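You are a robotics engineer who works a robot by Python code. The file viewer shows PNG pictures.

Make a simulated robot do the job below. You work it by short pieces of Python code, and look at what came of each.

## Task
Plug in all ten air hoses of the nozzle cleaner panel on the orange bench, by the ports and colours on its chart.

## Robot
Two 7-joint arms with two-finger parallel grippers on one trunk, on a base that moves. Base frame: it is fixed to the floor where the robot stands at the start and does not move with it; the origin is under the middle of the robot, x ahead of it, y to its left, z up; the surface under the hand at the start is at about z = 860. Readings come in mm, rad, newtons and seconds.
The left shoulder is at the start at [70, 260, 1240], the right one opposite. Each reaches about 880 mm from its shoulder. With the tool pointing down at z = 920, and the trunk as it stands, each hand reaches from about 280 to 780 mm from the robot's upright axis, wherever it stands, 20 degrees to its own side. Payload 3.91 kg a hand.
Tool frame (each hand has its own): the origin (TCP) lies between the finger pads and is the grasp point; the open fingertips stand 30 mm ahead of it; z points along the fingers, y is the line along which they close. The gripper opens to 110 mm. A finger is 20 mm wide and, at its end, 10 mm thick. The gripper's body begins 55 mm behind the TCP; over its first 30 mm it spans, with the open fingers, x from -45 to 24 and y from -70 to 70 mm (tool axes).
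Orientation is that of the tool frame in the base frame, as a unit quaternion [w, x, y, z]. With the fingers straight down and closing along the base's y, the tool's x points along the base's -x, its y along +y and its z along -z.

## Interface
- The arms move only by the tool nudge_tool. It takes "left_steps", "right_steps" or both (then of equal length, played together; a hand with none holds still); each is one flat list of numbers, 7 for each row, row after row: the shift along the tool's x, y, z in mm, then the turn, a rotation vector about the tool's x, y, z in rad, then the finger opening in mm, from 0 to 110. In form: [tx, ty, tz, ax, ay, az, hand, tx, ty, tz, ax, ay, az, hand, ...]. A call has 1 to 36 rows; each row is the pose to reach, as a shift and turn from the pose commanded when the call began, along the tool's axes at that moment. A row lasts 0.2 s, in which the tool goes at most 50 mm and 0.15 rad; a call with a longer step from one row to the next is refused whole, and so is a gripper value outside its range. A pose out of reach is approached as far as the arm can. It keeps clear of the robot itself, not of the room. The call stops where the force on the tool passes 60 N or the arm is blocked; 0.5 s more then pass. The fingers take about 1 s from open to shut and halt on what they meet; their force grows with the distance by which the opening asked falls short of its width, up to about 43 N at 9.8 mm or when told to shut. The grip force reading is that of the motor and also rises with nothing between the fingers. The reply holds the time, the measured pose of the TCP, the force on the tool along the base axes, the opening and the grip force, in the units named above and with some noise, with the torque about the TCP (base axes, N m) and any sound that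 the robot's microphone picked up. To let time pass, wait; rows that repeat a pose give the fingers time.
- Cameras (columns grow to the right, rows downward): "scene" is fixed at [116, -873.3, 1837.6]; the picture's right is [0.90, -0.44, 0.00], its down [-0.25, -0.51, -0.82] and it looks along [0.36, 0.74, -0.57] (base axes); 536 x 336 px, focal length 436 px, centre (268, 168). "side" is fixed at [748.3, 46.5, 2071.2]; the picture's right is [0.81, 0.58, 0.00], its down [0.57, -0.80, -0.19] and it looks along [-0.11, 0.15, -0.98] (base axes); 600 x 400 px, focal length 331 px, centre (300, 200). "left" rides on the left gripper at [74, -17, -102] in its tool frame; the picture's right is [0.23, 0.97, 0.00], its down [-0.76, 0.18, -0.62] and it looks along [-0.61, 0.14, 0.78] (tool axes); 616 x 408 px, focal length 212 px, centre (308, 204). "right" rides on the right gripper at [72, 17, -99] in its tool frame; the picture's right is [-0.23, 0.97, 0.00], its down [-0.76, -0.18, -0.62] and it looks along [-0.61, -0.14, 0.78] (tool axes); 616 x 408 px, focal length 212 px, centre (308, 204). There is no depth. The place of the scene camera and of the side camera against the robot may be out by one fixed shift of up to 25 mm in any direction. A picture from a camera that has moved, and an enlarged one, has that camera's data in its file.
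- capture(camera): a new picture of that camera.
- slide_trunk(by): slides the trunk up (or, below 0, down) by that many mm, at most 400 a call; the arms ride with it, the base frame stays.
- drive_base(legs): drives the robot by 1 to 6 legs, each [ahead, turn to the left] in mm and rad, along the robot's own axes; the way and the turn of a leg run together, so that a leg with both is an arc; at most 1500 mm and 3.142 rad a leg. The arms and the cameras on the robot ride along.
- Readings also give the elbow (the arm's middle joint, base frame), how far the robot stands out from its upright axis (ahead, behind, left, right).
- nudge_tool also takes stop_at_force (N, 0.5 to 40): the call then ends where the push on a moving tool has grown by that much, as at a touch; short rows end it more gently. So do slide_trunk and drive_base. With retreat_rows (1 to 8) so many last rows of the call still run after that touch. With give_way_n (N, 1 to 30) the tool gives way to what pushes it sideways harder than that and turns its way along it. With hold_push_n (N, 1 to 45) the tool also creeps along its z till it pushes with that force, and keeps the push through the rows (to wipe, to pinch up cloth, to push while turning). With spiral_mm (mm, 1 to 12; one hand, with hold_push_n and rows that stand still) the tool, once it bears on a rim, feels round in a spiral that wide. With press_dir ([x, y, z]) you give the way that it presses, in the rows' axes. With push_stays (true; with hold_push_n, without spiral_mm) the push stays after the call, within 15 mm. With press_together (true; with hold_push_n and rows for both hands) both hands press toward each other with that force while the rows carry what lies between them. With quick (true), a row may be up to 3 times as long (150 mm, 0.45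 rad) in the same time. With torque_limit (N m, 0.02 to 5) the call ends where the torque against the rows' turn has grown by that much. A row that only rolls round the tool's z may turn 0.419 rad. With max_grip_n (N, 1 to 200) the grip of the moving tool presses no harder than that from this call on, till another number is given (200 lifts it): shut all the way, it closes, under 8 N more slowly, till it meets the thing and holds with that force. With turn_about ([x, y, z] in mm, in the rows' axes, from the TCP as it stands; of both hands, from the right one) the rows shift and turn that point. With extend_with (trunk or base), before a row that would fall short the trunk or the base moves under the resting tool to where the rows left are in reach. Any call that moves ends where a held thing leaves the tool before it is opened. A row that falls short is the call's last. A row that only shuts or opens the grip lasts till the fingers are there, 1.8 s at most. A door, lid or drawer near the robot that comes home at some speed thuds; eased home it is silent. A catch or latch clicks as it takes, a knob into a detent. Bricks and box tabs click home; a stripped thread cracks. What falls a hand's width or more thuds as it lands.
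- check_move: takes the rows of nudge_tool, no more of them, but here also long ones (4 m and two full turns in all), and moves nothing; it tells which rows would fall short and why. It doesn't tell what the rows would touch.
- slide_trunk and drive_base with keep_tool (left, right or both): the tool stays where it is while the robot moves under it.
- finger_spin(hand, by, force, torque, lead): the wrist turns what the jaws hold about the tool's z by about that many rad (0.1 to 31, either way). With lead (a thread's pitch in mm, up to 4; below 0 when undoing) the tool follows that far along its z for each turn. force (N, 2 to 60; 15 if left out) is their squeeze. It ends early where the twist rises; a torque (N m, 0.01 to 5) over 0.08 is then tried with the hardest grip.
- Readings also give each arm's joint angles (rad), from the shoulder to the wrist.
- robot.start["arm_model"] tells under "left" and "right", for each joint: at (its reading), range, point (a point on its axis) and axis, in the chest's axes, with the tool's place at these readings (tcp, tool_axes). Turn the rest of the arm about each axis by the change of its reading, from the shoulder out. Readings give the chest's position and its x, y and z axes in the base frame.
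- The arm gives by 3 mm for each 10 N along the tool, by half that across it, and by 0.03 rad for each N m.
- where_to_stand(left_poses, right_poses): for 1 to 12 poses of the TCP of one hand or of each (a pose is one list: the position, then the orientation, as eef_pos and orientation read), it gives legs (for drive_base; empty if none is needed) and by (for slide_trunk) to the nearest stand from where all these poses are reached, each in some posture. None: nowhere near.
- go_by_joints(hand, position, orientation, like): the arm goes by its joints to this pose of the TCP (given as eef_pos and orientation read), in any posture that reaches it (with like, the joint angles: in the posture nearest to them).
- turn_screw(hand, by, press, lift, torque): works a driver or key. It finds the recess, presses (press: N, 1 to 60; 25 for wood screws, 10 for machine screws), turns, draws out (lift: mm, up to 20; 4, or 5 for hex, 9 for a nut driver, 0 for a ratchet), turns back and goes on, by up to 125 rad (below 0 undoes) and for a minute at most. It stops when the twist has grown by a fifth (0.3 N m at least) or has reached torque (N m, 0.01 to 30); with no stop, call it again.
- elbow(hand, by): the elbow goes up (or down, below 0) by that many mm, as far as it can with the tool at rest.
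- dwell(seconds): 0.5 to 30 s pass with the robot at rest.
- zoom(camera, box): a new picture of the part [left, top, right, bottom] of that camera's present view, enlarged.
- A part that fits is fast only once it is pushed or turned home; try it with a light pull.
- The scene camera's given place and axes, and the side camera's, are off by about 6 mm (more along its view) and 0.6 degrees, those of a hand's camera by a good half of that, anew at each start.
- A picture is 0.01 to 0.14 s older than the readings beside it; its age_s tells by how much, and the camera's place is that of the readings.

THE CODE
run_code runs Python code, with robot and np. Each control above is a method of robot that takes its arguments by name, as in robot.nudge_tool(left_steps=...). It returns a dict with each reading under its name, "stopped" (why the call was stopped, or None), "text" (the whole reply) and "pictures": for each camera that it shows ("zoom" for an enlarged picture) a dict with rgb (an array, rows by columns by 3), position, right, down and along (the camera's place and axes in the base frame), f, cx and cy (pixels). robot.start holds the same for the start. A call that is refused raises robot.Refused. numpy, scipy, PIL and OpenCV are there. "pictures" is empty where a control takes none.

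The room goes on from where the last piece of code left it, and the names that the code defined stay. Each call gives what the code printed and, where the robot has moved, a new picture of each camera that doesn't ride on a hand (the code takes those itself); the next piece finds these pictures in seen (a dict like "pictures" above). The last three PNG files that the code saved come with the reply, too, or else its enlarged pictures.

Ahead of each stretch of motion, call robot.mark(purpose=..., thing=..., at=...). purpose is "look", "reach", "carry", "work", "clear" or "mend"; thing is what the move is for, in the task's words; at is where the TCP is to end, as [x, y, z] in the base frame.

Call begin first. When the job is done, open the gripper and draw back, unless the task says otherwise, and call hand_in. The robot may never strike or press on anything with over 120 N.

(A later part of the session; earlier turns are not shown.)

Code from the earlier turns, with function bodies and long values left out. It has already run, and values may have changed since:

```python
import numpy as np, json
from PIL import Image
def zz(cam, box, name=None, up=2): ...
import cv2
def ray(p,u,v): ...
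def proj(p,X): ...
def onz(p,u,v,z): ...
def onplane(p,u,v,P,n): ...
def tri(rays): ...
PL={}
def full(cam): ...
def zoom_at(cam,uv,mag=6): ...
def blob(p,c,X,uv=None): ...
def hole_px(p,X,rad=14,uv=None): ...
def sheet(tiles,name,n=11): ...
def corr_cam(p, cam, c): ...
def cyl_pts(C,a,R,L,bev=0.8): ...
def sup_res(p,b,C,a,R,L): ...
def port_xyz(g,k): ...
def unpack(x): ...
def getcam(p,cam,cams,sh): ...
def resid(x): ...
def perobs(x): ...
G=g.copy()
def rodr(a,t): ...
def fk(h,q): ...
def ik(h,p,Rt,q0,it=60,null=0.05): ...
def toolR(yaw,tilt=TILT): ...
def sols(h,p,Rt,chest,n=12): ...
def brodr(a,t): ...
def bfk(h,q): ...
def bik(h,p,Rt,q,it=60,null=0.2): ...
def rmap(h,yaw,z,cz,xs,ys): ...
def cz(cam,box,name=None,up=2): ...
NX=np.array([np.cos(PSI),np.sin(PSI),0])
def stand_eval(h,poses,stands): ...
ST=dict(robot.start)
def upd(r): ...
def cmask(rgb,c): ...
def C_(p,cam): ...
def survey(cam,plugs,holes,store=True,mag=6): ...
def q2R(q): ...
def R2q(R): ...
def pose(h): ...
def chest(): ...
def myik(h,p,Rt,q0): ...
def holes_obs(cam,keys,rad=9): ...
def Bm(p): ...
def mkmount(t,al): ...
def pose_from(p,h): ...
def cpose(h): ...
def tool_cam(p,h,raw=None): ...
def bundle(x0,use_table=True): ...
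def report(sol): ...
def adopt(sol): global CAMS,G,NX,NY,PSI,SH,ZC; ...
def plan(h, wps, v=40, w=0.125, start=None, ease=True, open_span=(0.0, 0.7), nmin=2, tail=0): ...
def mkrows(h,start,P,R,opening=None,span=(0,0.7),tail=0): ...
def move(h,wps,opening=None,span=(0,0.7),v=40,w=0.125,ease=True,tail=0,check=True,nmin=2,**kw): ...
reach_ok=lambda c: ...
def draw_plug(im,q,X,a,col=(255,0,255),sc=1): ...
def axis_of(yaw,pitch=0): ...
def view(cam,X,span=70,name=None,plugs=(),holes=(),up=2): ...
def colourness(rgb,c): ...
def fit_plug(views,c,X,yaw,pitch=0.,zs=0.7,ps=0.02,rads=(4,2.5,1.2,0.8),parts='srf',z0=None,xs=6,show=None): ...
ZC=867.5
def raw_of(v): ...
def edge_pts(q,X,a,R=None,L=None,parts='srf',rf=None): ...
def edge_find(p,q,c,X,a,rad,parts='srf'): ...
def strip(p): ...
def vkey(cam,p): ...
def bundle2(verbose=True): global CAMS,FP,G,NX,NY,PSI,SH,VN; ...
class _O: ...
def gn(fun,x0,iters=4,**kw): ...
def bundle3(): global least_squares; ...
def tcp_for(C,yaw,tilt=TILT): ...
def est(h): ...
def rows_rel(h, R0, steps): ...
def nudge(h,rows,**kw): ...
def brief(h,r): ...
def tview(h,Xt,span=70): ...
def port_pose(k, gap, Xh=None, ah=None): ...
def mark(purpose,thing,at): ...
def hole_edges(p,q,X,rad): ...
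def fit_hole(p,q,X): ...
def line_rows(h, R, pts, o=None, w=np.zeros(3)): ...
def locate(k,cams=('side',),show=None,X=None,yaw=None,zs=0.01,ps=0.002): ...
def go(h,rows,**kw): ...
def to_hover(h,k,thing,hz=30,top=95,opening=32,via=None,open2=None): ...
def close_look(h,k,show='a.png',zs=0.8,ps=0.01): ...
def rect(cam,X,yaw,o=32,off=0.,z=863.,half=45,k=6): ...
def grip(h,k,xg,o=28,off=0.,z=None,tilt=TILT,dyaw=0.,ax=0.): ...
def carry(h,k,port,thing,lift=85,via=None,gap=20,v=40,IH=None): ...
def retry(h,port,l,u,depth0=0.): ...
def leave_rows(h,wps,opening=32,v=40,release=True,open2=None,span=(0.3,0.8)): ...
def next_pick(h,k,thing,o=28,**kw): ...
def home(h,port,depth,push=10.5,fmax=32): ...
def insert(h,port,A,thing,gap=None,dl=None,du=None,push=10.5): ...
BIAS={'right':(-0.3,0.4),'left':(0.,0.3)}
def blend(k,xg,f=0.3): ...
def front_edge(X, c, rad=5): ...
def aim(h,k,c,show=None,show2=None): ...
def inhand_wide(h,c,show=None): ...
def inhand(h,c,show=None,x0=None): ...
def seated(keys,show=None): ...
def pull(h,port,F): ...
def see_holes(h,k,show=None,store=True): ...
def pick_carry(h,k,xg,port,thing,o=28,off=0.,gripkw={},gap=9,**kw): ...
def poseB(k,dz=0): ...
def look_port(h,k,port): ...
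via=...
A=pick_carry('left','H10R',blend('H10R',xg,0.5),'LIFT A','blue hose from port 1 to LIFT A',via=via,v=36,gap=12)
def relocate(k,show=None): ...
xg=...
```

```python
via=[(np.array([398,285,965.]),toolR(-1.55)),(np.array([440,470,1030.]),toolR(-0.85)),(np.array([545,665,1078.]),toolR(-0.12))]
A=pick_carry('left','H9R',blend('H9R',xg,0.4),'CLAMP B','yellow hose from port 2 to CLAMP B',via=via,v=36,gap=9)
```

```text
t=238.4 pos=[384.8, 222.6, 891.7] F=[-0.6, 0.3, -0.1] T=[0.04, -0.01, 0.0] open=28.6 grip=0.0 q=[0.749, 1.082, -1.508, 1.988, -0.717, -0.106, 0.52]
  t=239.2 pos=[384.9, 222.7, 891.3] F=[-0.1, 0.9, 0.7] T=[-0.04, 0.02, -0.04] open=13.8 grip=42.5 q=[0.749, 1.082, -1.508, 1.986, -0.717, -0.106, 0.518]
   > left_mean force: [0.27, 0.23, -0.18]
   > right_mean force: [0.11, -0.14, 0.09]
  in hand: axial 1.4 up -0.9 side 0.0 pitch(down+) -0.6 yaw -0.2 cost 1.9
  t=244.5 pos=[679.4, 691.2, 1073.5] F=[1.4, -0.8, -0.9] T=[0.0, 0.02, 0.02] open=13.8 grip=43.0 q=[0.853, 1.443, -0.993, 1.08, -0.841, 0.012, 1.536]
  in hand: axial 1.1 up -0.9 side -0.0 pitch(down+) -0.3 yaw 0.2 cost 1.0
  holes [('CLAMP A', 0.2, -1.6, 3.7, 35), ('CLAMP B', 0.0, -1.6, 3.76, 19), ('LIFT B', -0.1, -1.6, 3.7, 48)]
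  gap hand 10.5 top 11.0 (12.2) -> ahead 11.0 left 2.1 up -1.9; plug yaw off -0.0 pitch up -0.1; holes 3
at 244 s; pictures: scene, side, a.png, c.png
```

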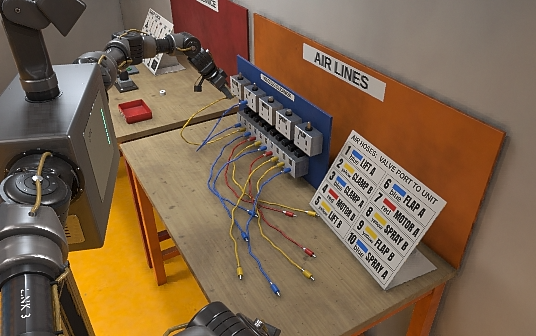

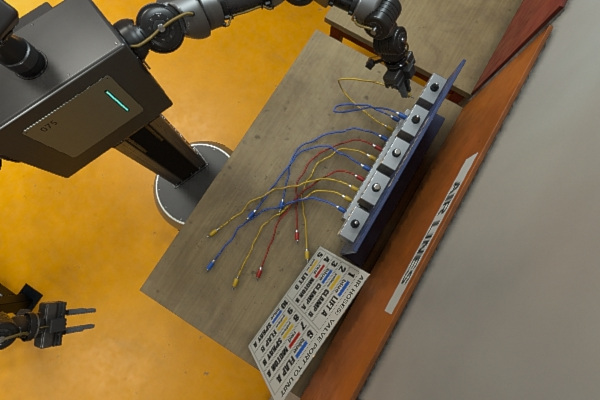

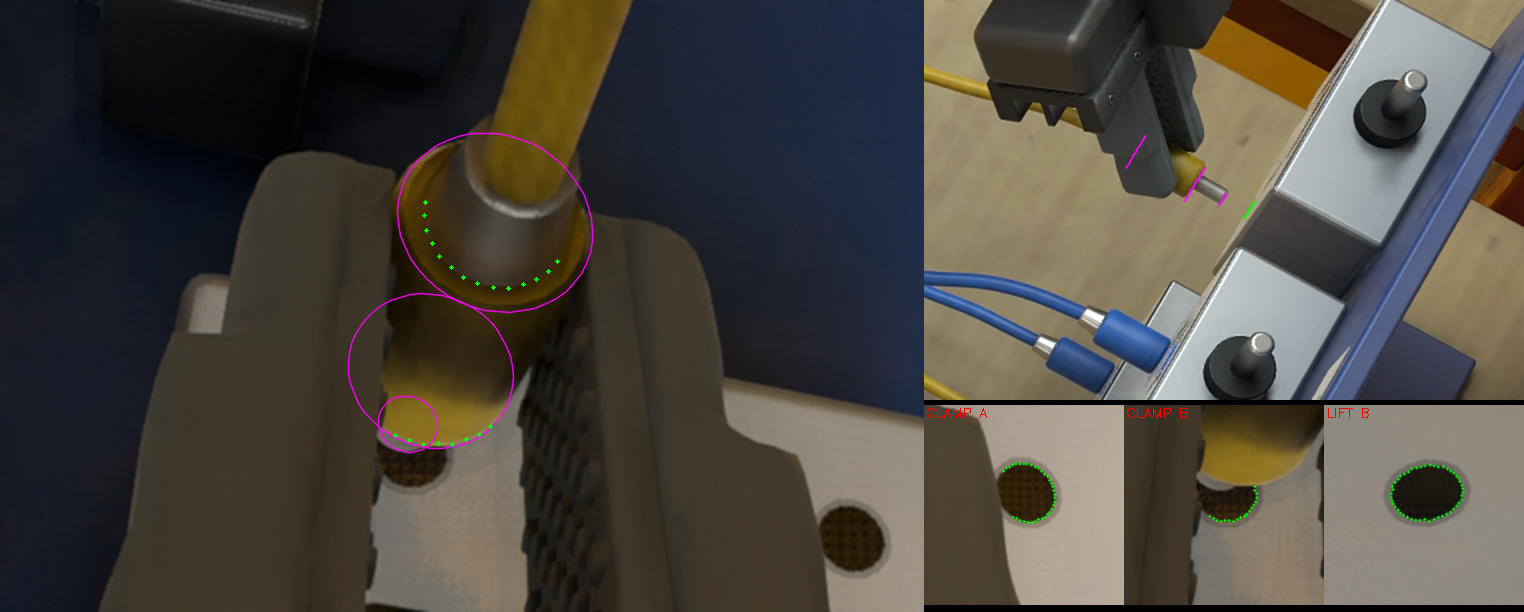

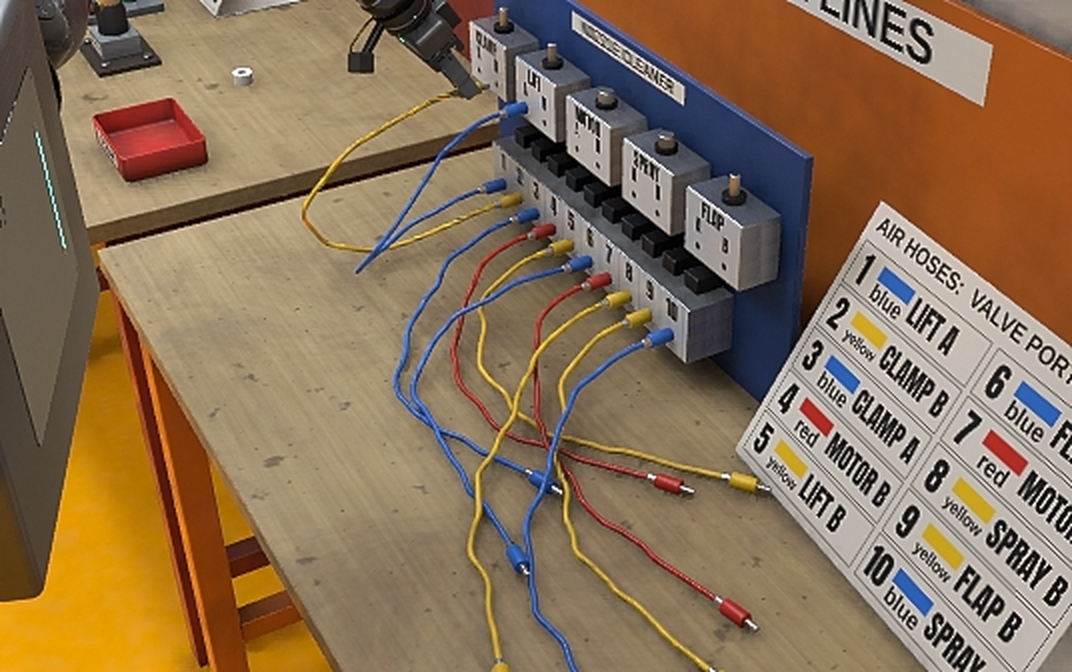

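```python
BIAS['left']=(-0.2,0.3)
ok=insert('left','CLAMP B',A,'push the yellow plug into CLAMP B')
if ok and relocate('H8R'):
    via=[(np.array([540,520,1110.]),toolR(-0.55)),(np.array([450,180,1040.]),toolR(-1.4))]
    xg=next_pick('left','H8R','free end of the yellow hose from port 8',via=via)
    seated(['LIFT A','CLAMP B'],'c.png')
```

```text
t=246.2 pos=[695.4, 695.4, 1072.6] F=[-4.6, -1.3, 0.4] T=[-0.03, 0.11, -0.04] open=13.8 grip=42.9 q=[0.969, 1.377, -1.063, 0.944, -0.878, 0.028, 1.457]
  depth 6.1 F -4.7 side -1.0
  t=248.0 pos=[705.9, 695.5, 1071.4] F=[-19.4, -6.7, -1.1] T=[-0.17, 0.4, -0.11] open=13.8 grip=43.3 q=[1.049, 1.307, -1.077, 0.803, -0.937, 0.028, 1.365]
   > heard: snap
  pressed 9.0 F -19.8 snap True
  t=249.2 pos=[704.9, 697.2, 1072.3] F=[2.6, 0.4, 2.4] T=[-0.01, -0.14, 0.0] open=13.8 grip=42.7 q=[0.979, 1.356, -1.054, 0.902, -0.878, 0.03, 1.429]
  pulled F 2.6 came -0.4
  H8R at [413.77 -58.96 867.5 ] yaw [-106.24    0.  ] moved 0.2 e 0.15
  t=255.4 pos=[417.3, -43.2, 923.8] F=[0.3, 0.0, -0.4] T=[0.03, -0.04, 0.03] open=32.5 grip=0.1 q=[0.883, 0.424, -1.365, 1.749, -0.991, -0.361, 0.969]
  H8R close: along -2.4 across -1.1 up 0.3 yaw 0.4 pitch -0.7 e 0.31
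  LIFT A: out 0.5 side 0.5 e 0.12
  CLAMP B: out 0.5 side 1.2 e 0.17
at 255 s; pictures: scene, side, a.png, b.png, c.png
```

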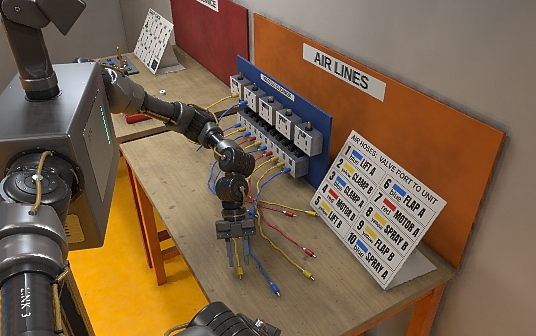

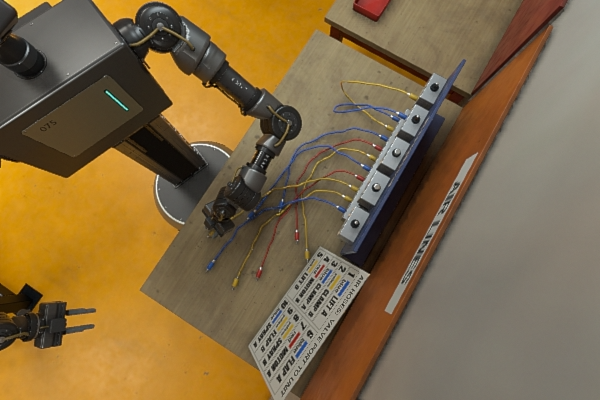

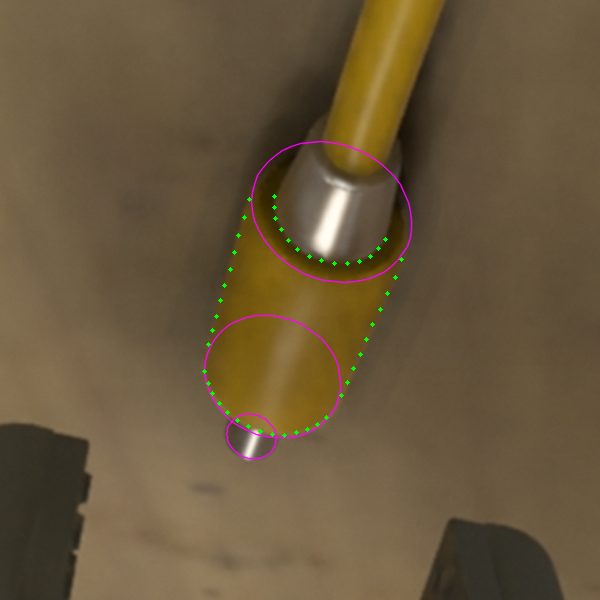

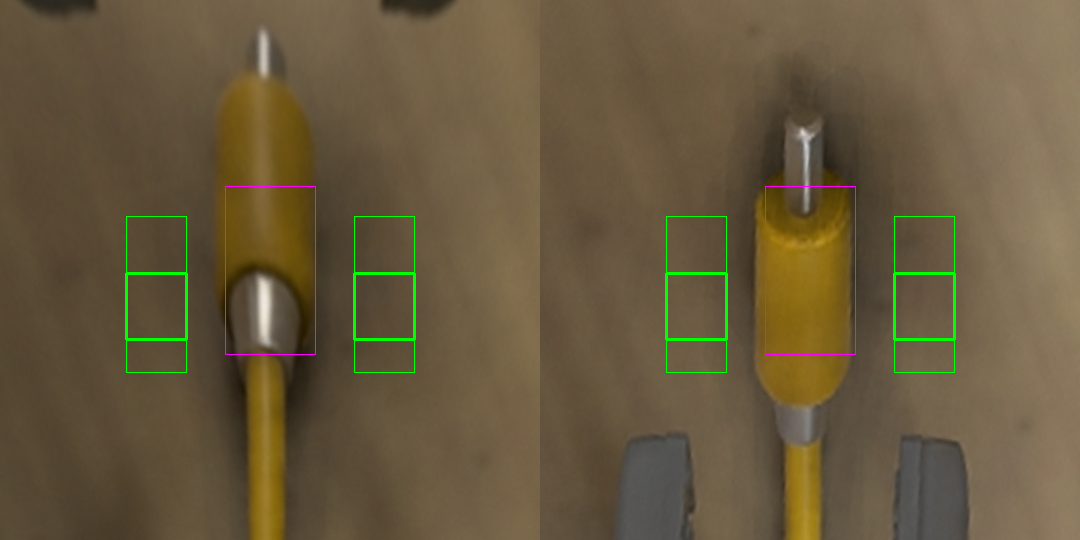

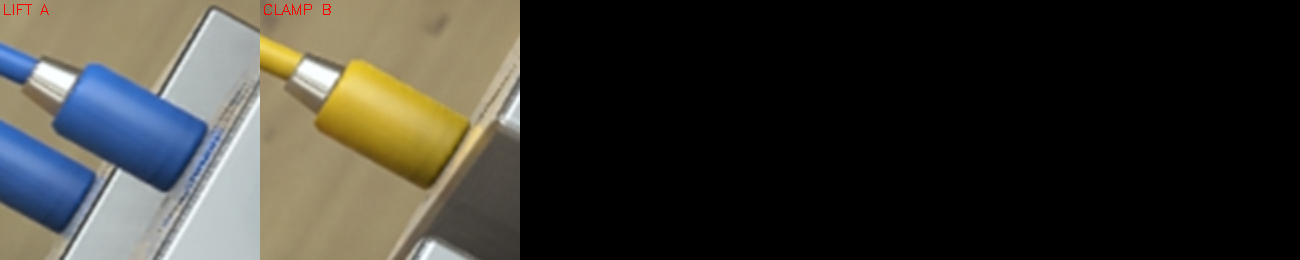

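```python
via=[(np.array([430,25,965.]),toolR(-1.5)),(np.array([465,215,1030.]),toolR(-0.8)),(np.array([575,320,1076.]),toolR(-0.1))]
A=pick_carry('left','H8R',blend('H8R',xg,0.4),'SPRAY B','yellow hose from port 8 to SPRAY B',via=via,v=36,gap=9)
```

```text
t=257.2 pos=[419.3, -42.2, 890.6] F=[0.0, 0.0, 0.4] T=[0.01, 0.01, 0.02] open=28.4 grip=0.0 q=[0.834, 0.414, -1.381, 1.663, -0.925, -0.358, 0.871]
  t=258.0 pos=[419.3, -42.3, 890.4] F=[-0.1, -0.1, -0.4] T=[-0.01, -0.01, 0.01] open=13.5 grip=43.1 q=[0.834, 0.414, -1.381, 1.663, -0.925, -0.358, 0.871]
   > left_mean force: [-0.04, -0.09, 0.01]
   > right_mean force: [-0.05, -0.34, 0.11]
  in hand: axial 1.4 up -0.1 side 0.1 pitch(down+) -0.9 yaw -0.8 cost 4.7 -> wide
  in hand: axial 2.0 up -0.4 side 0.1 pitch(down+) -0.9 yaw -0.8 cost 5.2
  t=262.9 pos=[707.7, 317.1, 1073.9] F=[0.0, -0.7, -0.4] T=[-0.03, -0.02, 0.03] open=13.5 grip=42.7 q=[1.269, 0.99, -1.337, 1.693, -1.223, -0.63, 2.464]
  in hand: axial 1.1 up -0.1 side -0.0 pitch(down+) -0.6 yaw -0.4 cost 0.7
  holes [('MOTOR A', -0.7, -0.4, 3.68, 47), ('MOTOR B', -0.5, -0.4, 3.69, 48), ('SPRAY A', -0.3, -0.4, 3.69, 31), ('SPRAY B', -0.3, -0.4, 3.73, 16), ('FLAP A', -0.1, -0.4, 3.69, 48), ('FLAP B', -0.2, -0.5, 3.69, 48)]
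  gap hand 11.0 top 11.4 (7.8) -> ahead 11.3 left 0.4 up -2.2; plug yaw off 0.1 pitch up -0.3; holes 6
at 263 s; pictures: scene, side, a.png, c.png
```

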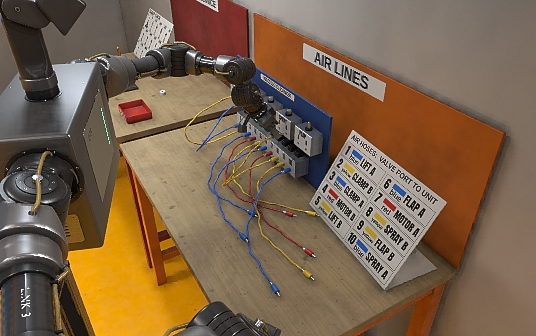

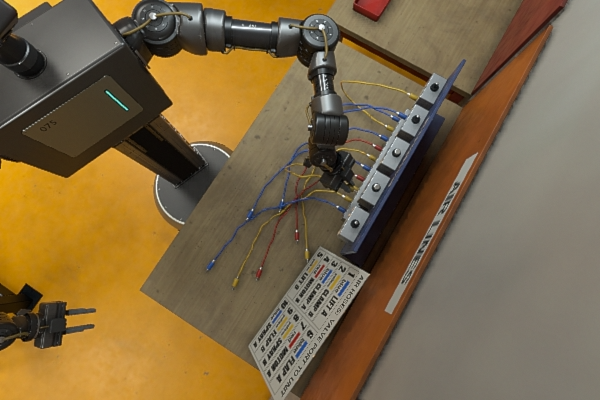

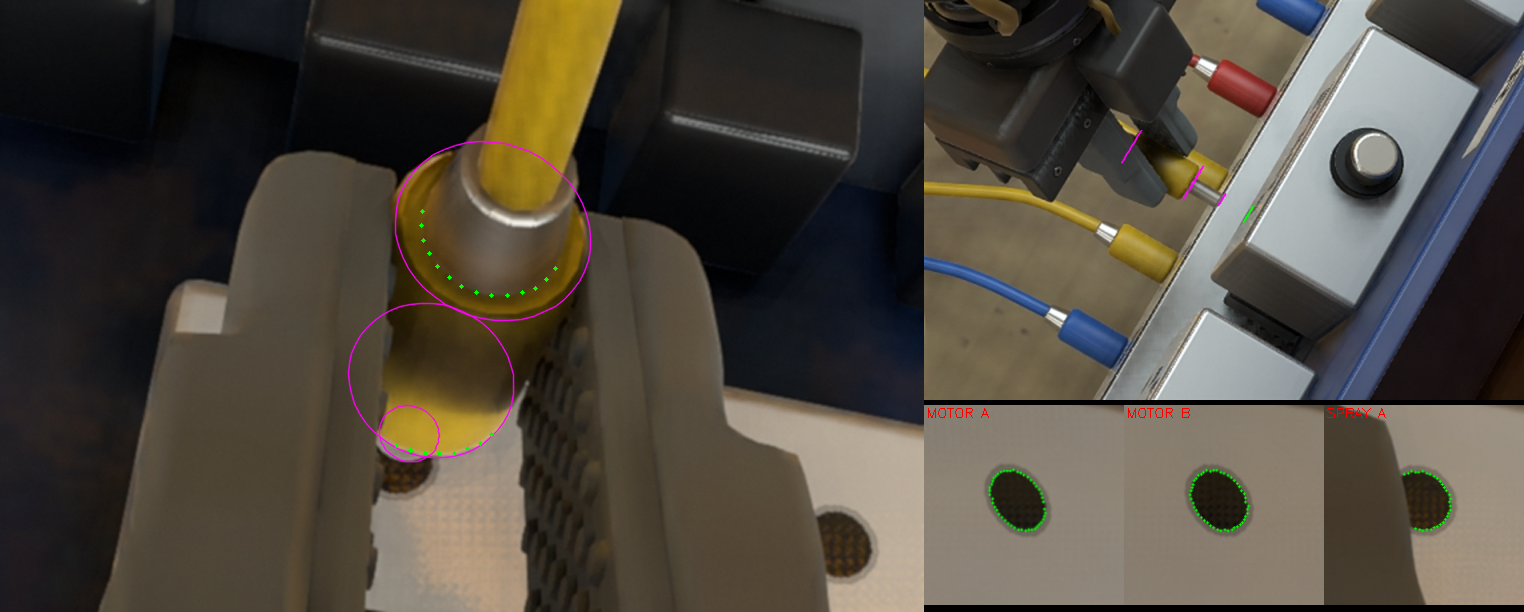

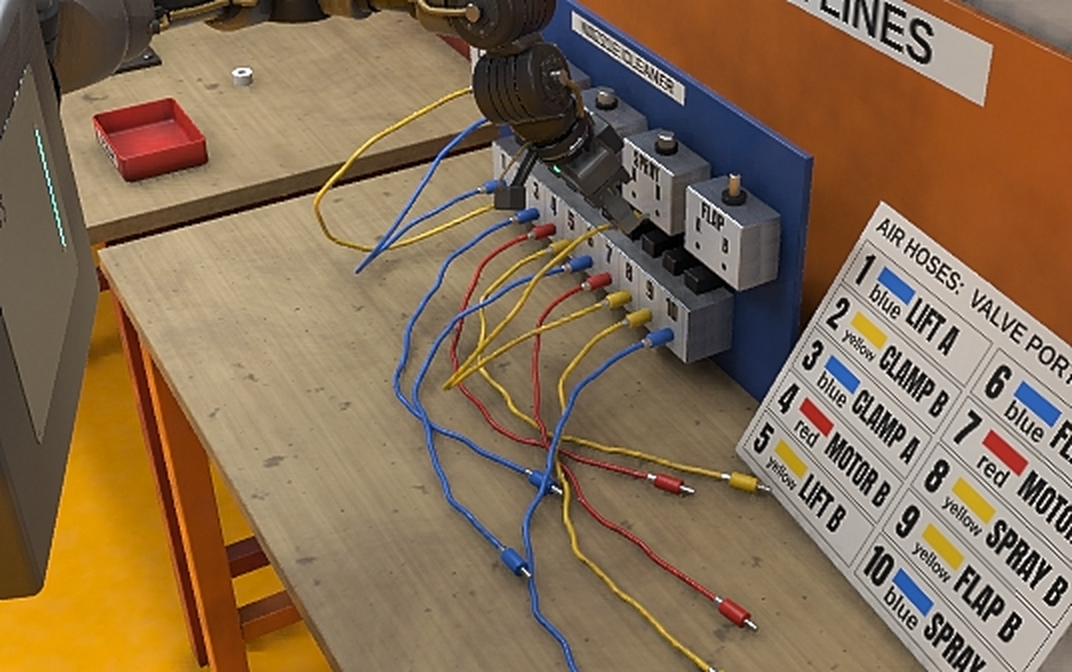

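```python
ok=insert('left','SPRAY B',A,'push the yellow plug into SPRAY B')
if ok and relocate('H7R'):
    via=[(np.array([570,140,1090.]),toolR(-0.7))]
    xg=next_pick('left','H7R','free end of the blue hose from port 10',via=via)
    seated(['SPRAY B'],'c.png')
```

```text
t=265.1 pos=[723.7, 318.1, 1072.0] F=[-4.7, 0.3, 2.3] T=[0.01, 0.03, 0.07] open=13.5 grip=43.1 q=[1.271, 0.965, -1.332, 1.611, -1.194, -0.614, 2.4]
  depth 4.6 F -4.7 side 0.6
  t=266.8 pos=[733.8, 318.5, 1072.0] F=[-22.1, -1.0, -1.2] T=[-0.06, 0.35, 0.07] open=13.5 grip=43.0 q=[1.278, 0.942, -1.33, 1.538, -1.187, -0.585, 2.347]
   > heard: snap
  pressed 10.6 F -22.1 snap True
  t=268.1 pos=[732.5, 318.5, 1071.0] F=[6.4, 4.4, -0.6] T=[0.02, -0.15, 0.08] open=13.5 grip=43.3 q=[1.267, 0.96, -1.323, 1.59, -1.182, -0.618, 2.377]
  pulled F 6.7 came -1.6
  H7R at [ 477.68 -156.86  867.5 ] yaw [-88.48   0.  ] moved 0.1 e 0.16
  t=273.3 pos=[476.6, -141.7, 924.8] F=[-0.5, 0.2, -0.1] T=[-0.01, -0.02, -0.01] open=32.7 grip=0.0 q=[1.07, 0.197, -1.583, 1.457, -0.777, -0.361, 1.269]
  H7R close: along -2.8 across -0.6 up 1.0 yaw -0.3 pitch -0.7 e 0.40
  SPRAY B: out 0.5 side -1.3 e 0.16
at 273 s; pictures: scene, side, a.png, b.png, c.png
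```

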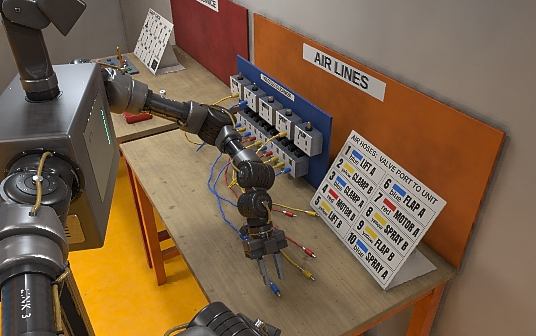

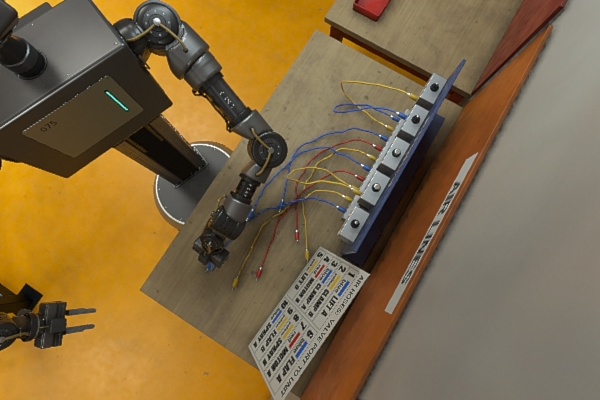

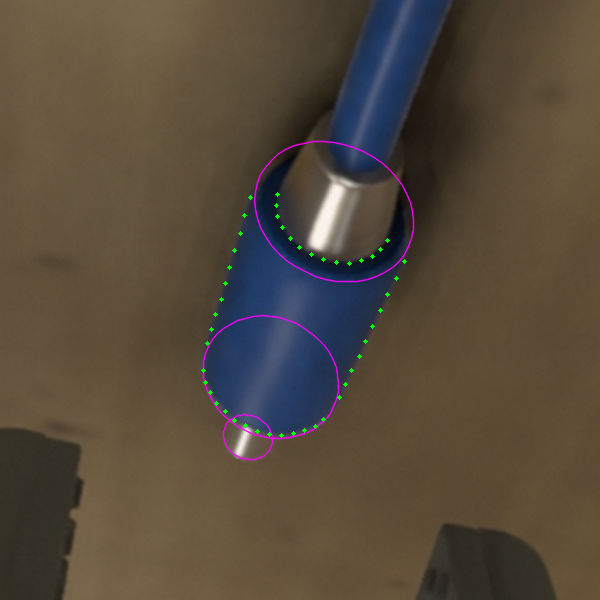

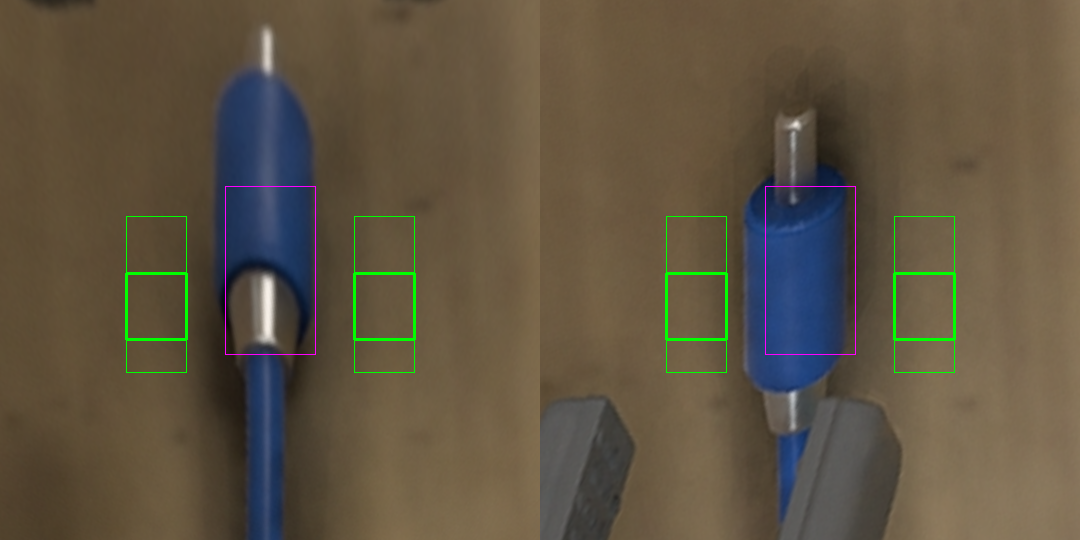

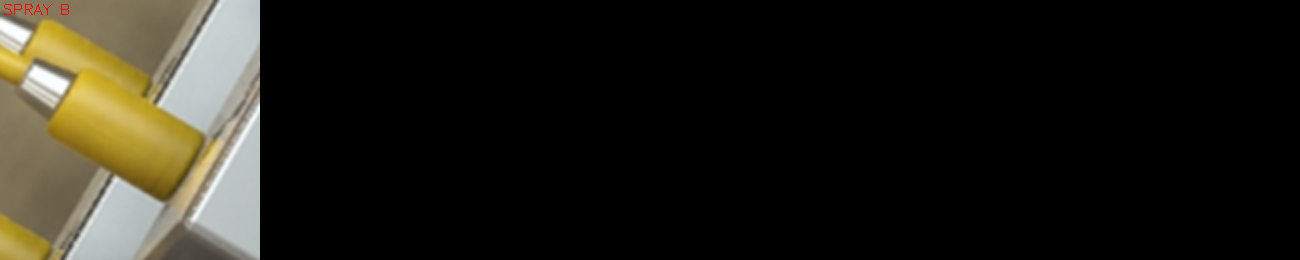

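```python
via=[(np.array([487,-85,990.]),toolR(-1.35)),(np.array([497,110,1058.]),toolR(-0.8)),(np.array([555,345,1088.]),toolR(-0.12))]
A=pick_carry('left','H7R',blend('H7R',xg,0.4),'SPRAY A','blue hose from port 10 to SPRAY A',via=via,v=36,gap=8)
```

```text
t=275.8 pos=[477.1, -140.8, 891.5] F=[-0.6, 0.1, 0.1] T=[-0.04, -0.03, 0.0] open=28.2 grip=0.1 q=[1.028, 0.185, -1.63, 1.379, -0.681, -0.339, 1.178]
  t=276.7 pos=[476.9, -139.9, 891.7] F=[0.1, 0.9, 0.4] T=[0.01, 0.0, 0.01] open=13.4 grip=42.7 q=[1.028, 0.187, -1.628, 1.382, -0.682, -0.342, 1.18]
   > left_mean force: [0.29, 0.32, 0.3]
   > right_mean force: [-0.07, 0.08, -0.1]
  in hand: axial 1.9 up -0.7 side -0.1 pitch(down+) 0.1 yaw -0.8 cost 3.8
  t=282.1 pos=[705.8, 364.3, 1069.7] F=[0.7, 0.2, -0.3] T=[0.0, 0.01, 0.02] open=13.4 grip=43.0 q=[1.346, 1.105, -1.506, 1.707, -1.061, -0.567, 2.386]
  in hand: axial 2.0 up -0.9 side -0.1 pitch(down+) -0.2 yaw -0.2 cost 1.9
  holes [('MOTOR A', -1.2, -0.9, 3.65, 47), ('MOTOR B', -0.9, -0.9, 3.67, 48), ('SPRAY A', -0.3, -0.9, 3.62, 21), ('FLAP A', 0.5, -1.0, 3.67, 48), ('FLAP B', 0.8, -1.0, 3.66, 48)]
  gap hand 8.3 top 8.1 (14.7) -> ahead 8.1 left 0.0 up 1.6; plug yaw off 0.4 pitch up 0.2; holes 5
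at 282 s; pictures: scene, side, a.png, c.png
```

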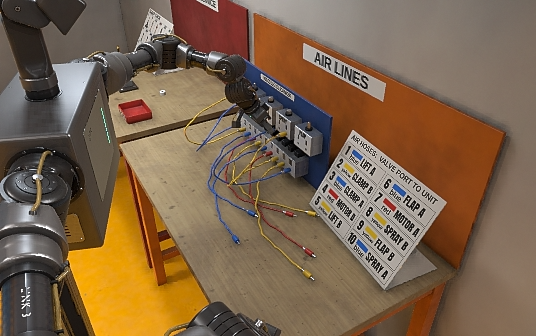

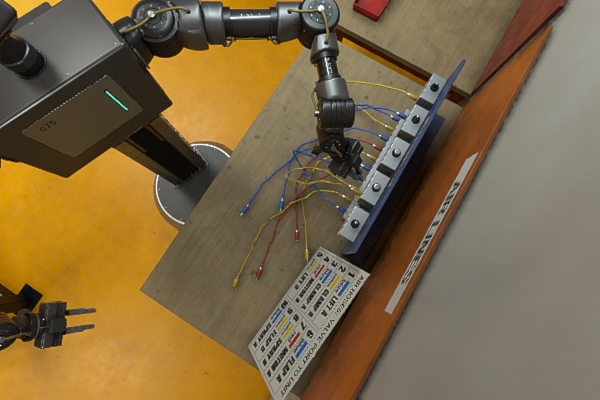

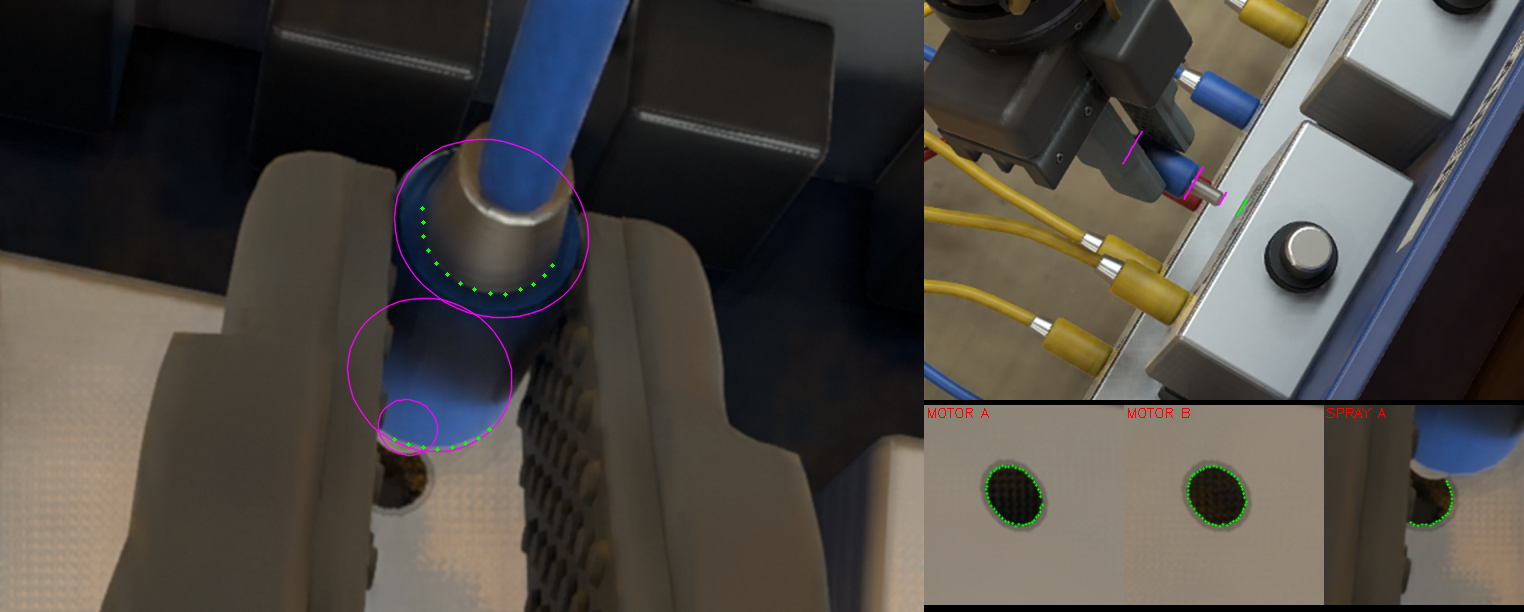

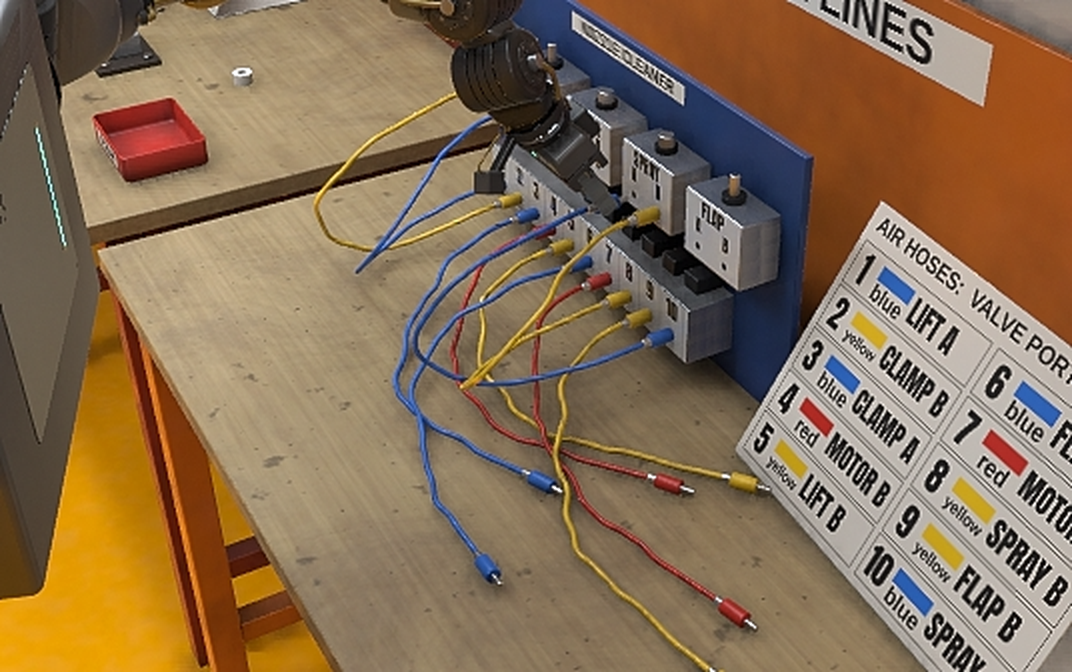

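```python
def find(k,guess=None,show=None):
    pl=PL[k];X=pl['X'] if guess is None else np.array([guess[0],guess[1],ZC]);p,q=view('side',X,170);m=cmask(p['rgb'],pl['c']);s=q['f']/((X-q['position'])@q['along'])
    kk=int(10*s)|1;mo=cv2.morphologyEx(m,cv2.MORPH_OPEN,cv2.getStructuringElement(cv2.MORPH_ELLIPSE,(kk,kk)));n,lab,st,ce=cv2.connectedComponentsWithStats(mo)
    cand=[i for i in range(1,n) if st[i,4]/s/s>220]
    if not cand: print('not found');return False
    i=min(cand,key=lambda i:np.linalg.norm(ce[i]-proj(q,X)));pts=np.argwhere(lab==i)[:,::-1]+.5;c=pts.mean(0);u=np.linalg.svd(pts-c,full_matrices=False)[2][0]
    X1=onz(q,*c,ZC);a=onz(q,*(c+u*10),ZC)-X1;yaw=np.arctan2(a[1],a[0])
    if np.cos(yaw-pl['yaw'])<0: yaw=(yaw+2*np.pi)%(2*np.pi)-np.pi
    x,e=locate(k,X=X1,yaw=yaw,show=show)
    if e<0.3: pl.update(X=x[:3],yaw=x[3]);return True
    print('LOCATE?');return False
ok=insert('left','SPRAY A',A,'push the blue plug into SPRAY A')
find('H5R');find('H6R');ZT=cz('side',[220,100,400,290],'a.png');
```

```text
t=283.8 pos=[718.6, 365.7, 1071.9] F=[-3.5, 0.3, -0.7] T=[-0.03, 0.07, 0.03] open=13.4 grip=42.2 q=[1.353, 1.084, -1.499, 1.651, -1.058, -0.545, 2.351]
  depth 3.7 F -3.5 side 0.6
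  t=285.5 pos=[727.6, 365.4, 1071.7] F=[-17.4, 0.1, 0.8] T=[-0.04, 0.31, 0.06] open=13.4 grip=42.8 q=[1.354, 1.056, -1.494, 1.578, -1.052, -0.515, 2.307]
   > heard: snap
  pressed 10.0 F -17.3 snap True
  t=286.9 pos=[728.0, 366.2, 1071.7] F=[4.5, -0.2, -1.1] T=[0.0, -0.06, 0.0] open=13.4 grip=43.0 q=[1.346, 1.075, -1.489, 1.62, -1.044, -0.543, 2.325]
  pulled F 4.5 came -0.1
  H5R at [454.45  73.24 867.5 ] yaw [-88.42   0.  ] moved 30.5 e 0.1
  H6R at [552.4  165.06 867.5 ] yaw [-63.41  -0.  ] moved 1.0 e 0.12
at 287 s; pictures: scene, side, a.png
```

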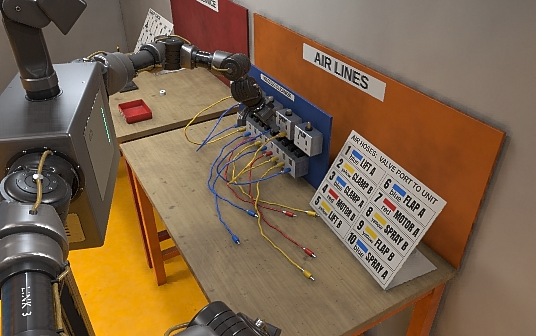

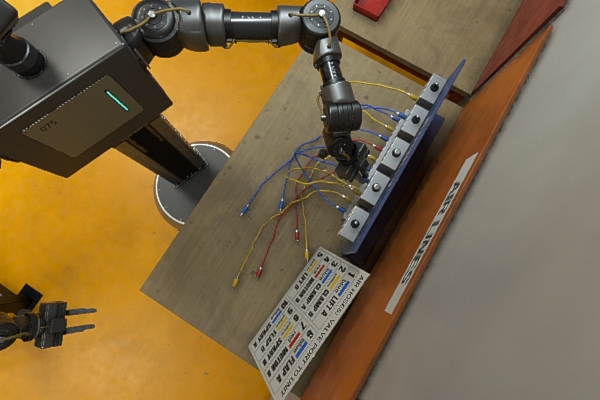

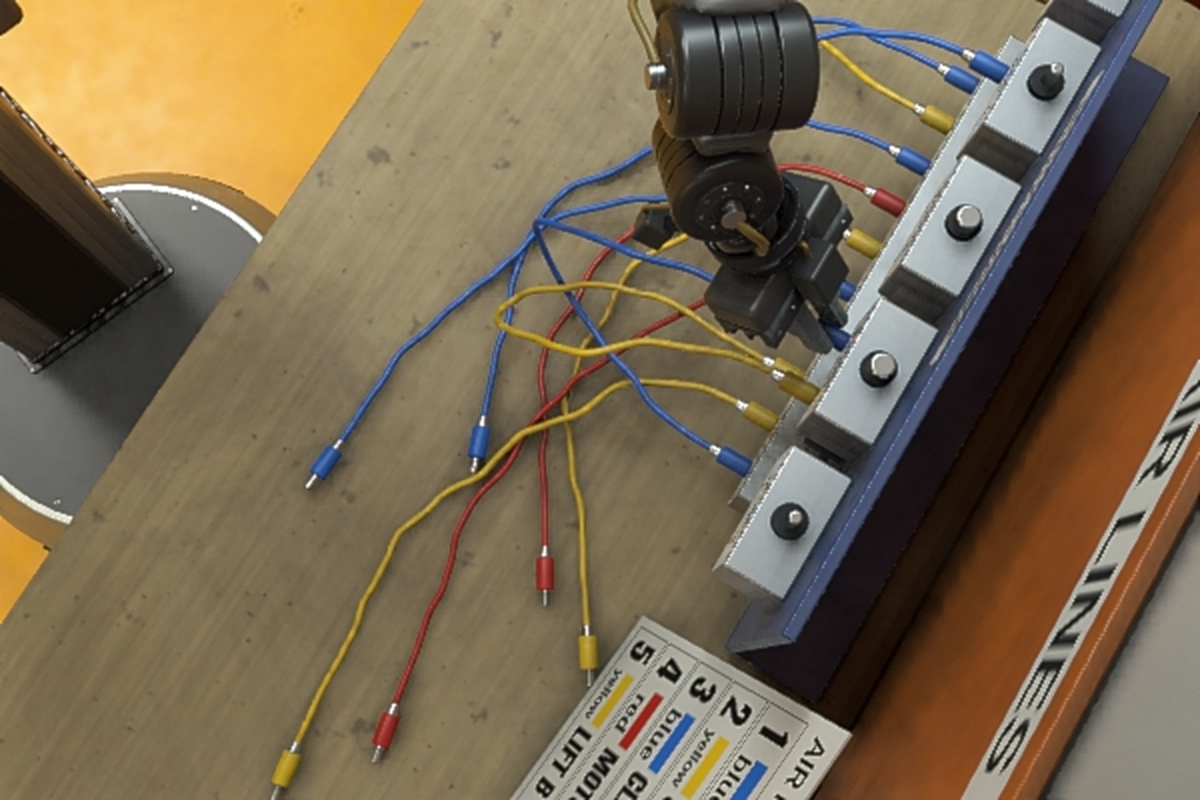

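```python
via=[(np.array([560,230,1100.]),toolR(-0.7))]
if ok: xg=next_pick('left','H5R','free end of the blue hose from port 6',via=via)
ZT=cz('side',[240,80,420,270],'c.png');seated(['SPRAY A'])
via=[(np.array([458,110,985.]),toolR(-1.4)),(np.array([490,190,1095.]),toolR(-0.9)),(np.array([600,232,1110.]),toolR(-0.2))]
for p,R_ in via: print(myik('left',p,R_,ST['left_joint angles'])[:3])
```

```text
t=291.9 pos=[454.3, 88.6, 923.4] F=[0.6, -0.2, 0.3] T=[0.01, 0.02, -0.01] open=32.1 grip=0.1 q=[0.976, 0.806, -1.602, 1.976, -0.674, -0.368, 1.119]
  H5R close: along -4.8 across 0.0 up 4.1 yaw 1.1 pitch 1.2 e 0.80
  SPRAY A: out 0.3 side -1.0 e 0.12
(array([ 1.11,  0.9 , -1.63,  2.17, -0.73, -0.45,  1.39]), np.float64(4.610060630515172e-13), np.float64(0.34589029921709535))
(array([ 1.59,  1.08, -1.85,  2.44, -0.9 , -0.53,  2.11]), np.float64(9.5368952036681e-13), np.float64(0.07052828565762059))
(array([ 1.8 ,  0.91, -2.01,  2.19, -1.12, -0.6 ,  2.85]), np.float64(2.0470470975571298e-13), np.float64(0.15273483233407337))
at 292 s; pictures: scene, side, a.png, b.png, c.png
```

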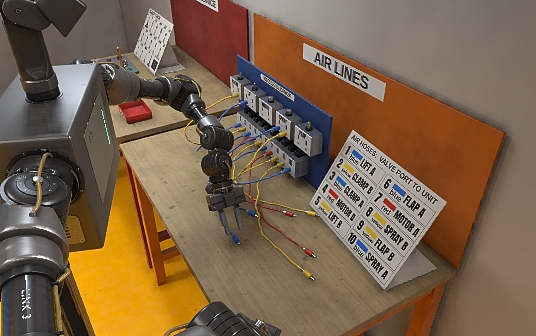

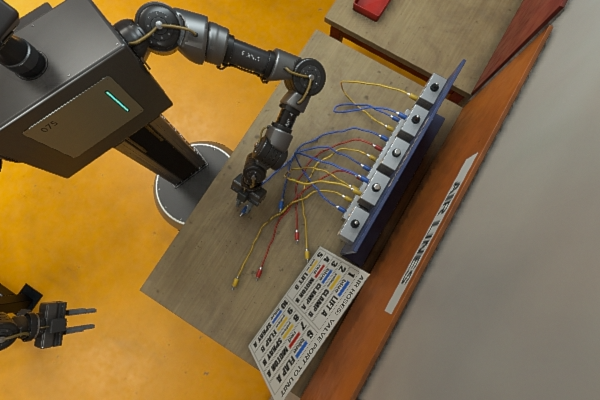

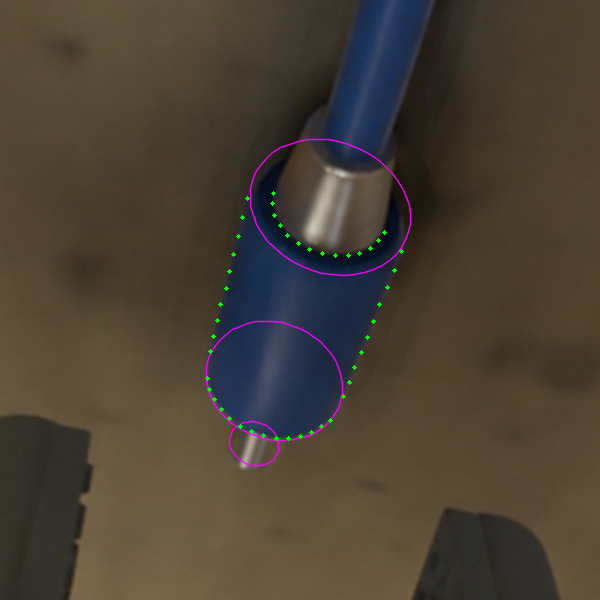

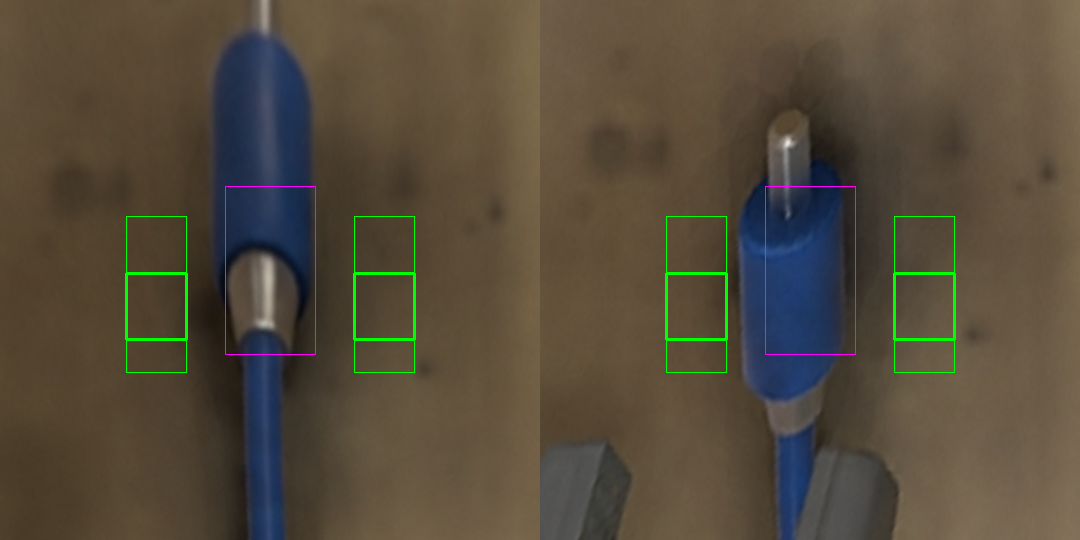

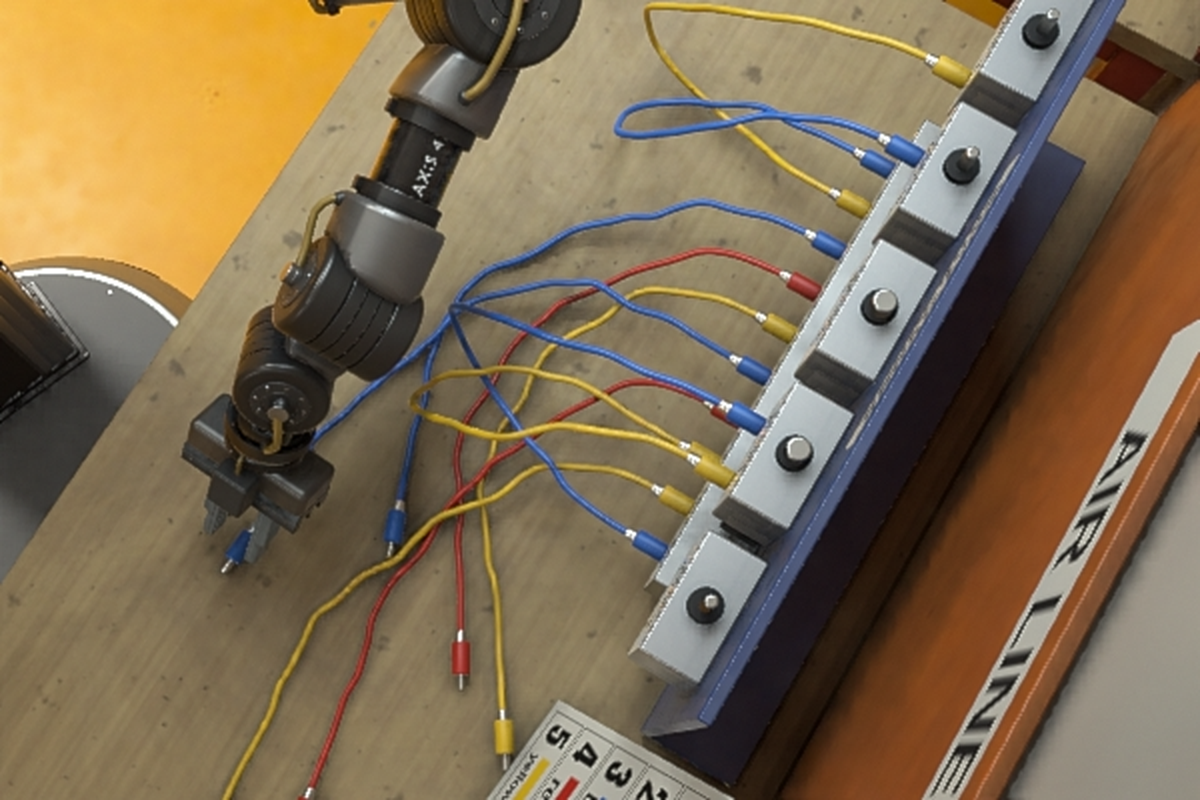

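```python
pl=PL['H5R'];v1=view('left',pl['X']+[0,0,5],80)
x,e=fit_plug([v1],'blue',xg[:3],xg[3],0.05,zs=3,ps=0.2,xs=6,parts='sbf',show='a.png');print(x[:3],np.degrees(x[3:]),e)
x2,e=fit_plug([view('side',pl['X'],60),view('scene',pl['X'],60)],'blue',pl['X'],pl['yaw'],0.03,zs=3,ps=0.2,parts='sf',rads=(3,2,1.5),show='b.png');print(x2[:3],np.degrees(x2[3:]),e)
print(cpose('left')[0],pose('left')[0])
```

```text
[454.22  78.79 872.15] [-87.32   1.31] 0.1596362736417805
[454.96  72.64 869.77] [-87.28   1.3 ] 0.17255789114416495
[453.48  88.71 923.09] [454.3  88.6 923.4]
at 292 s; pictures: a.png, b.png
```

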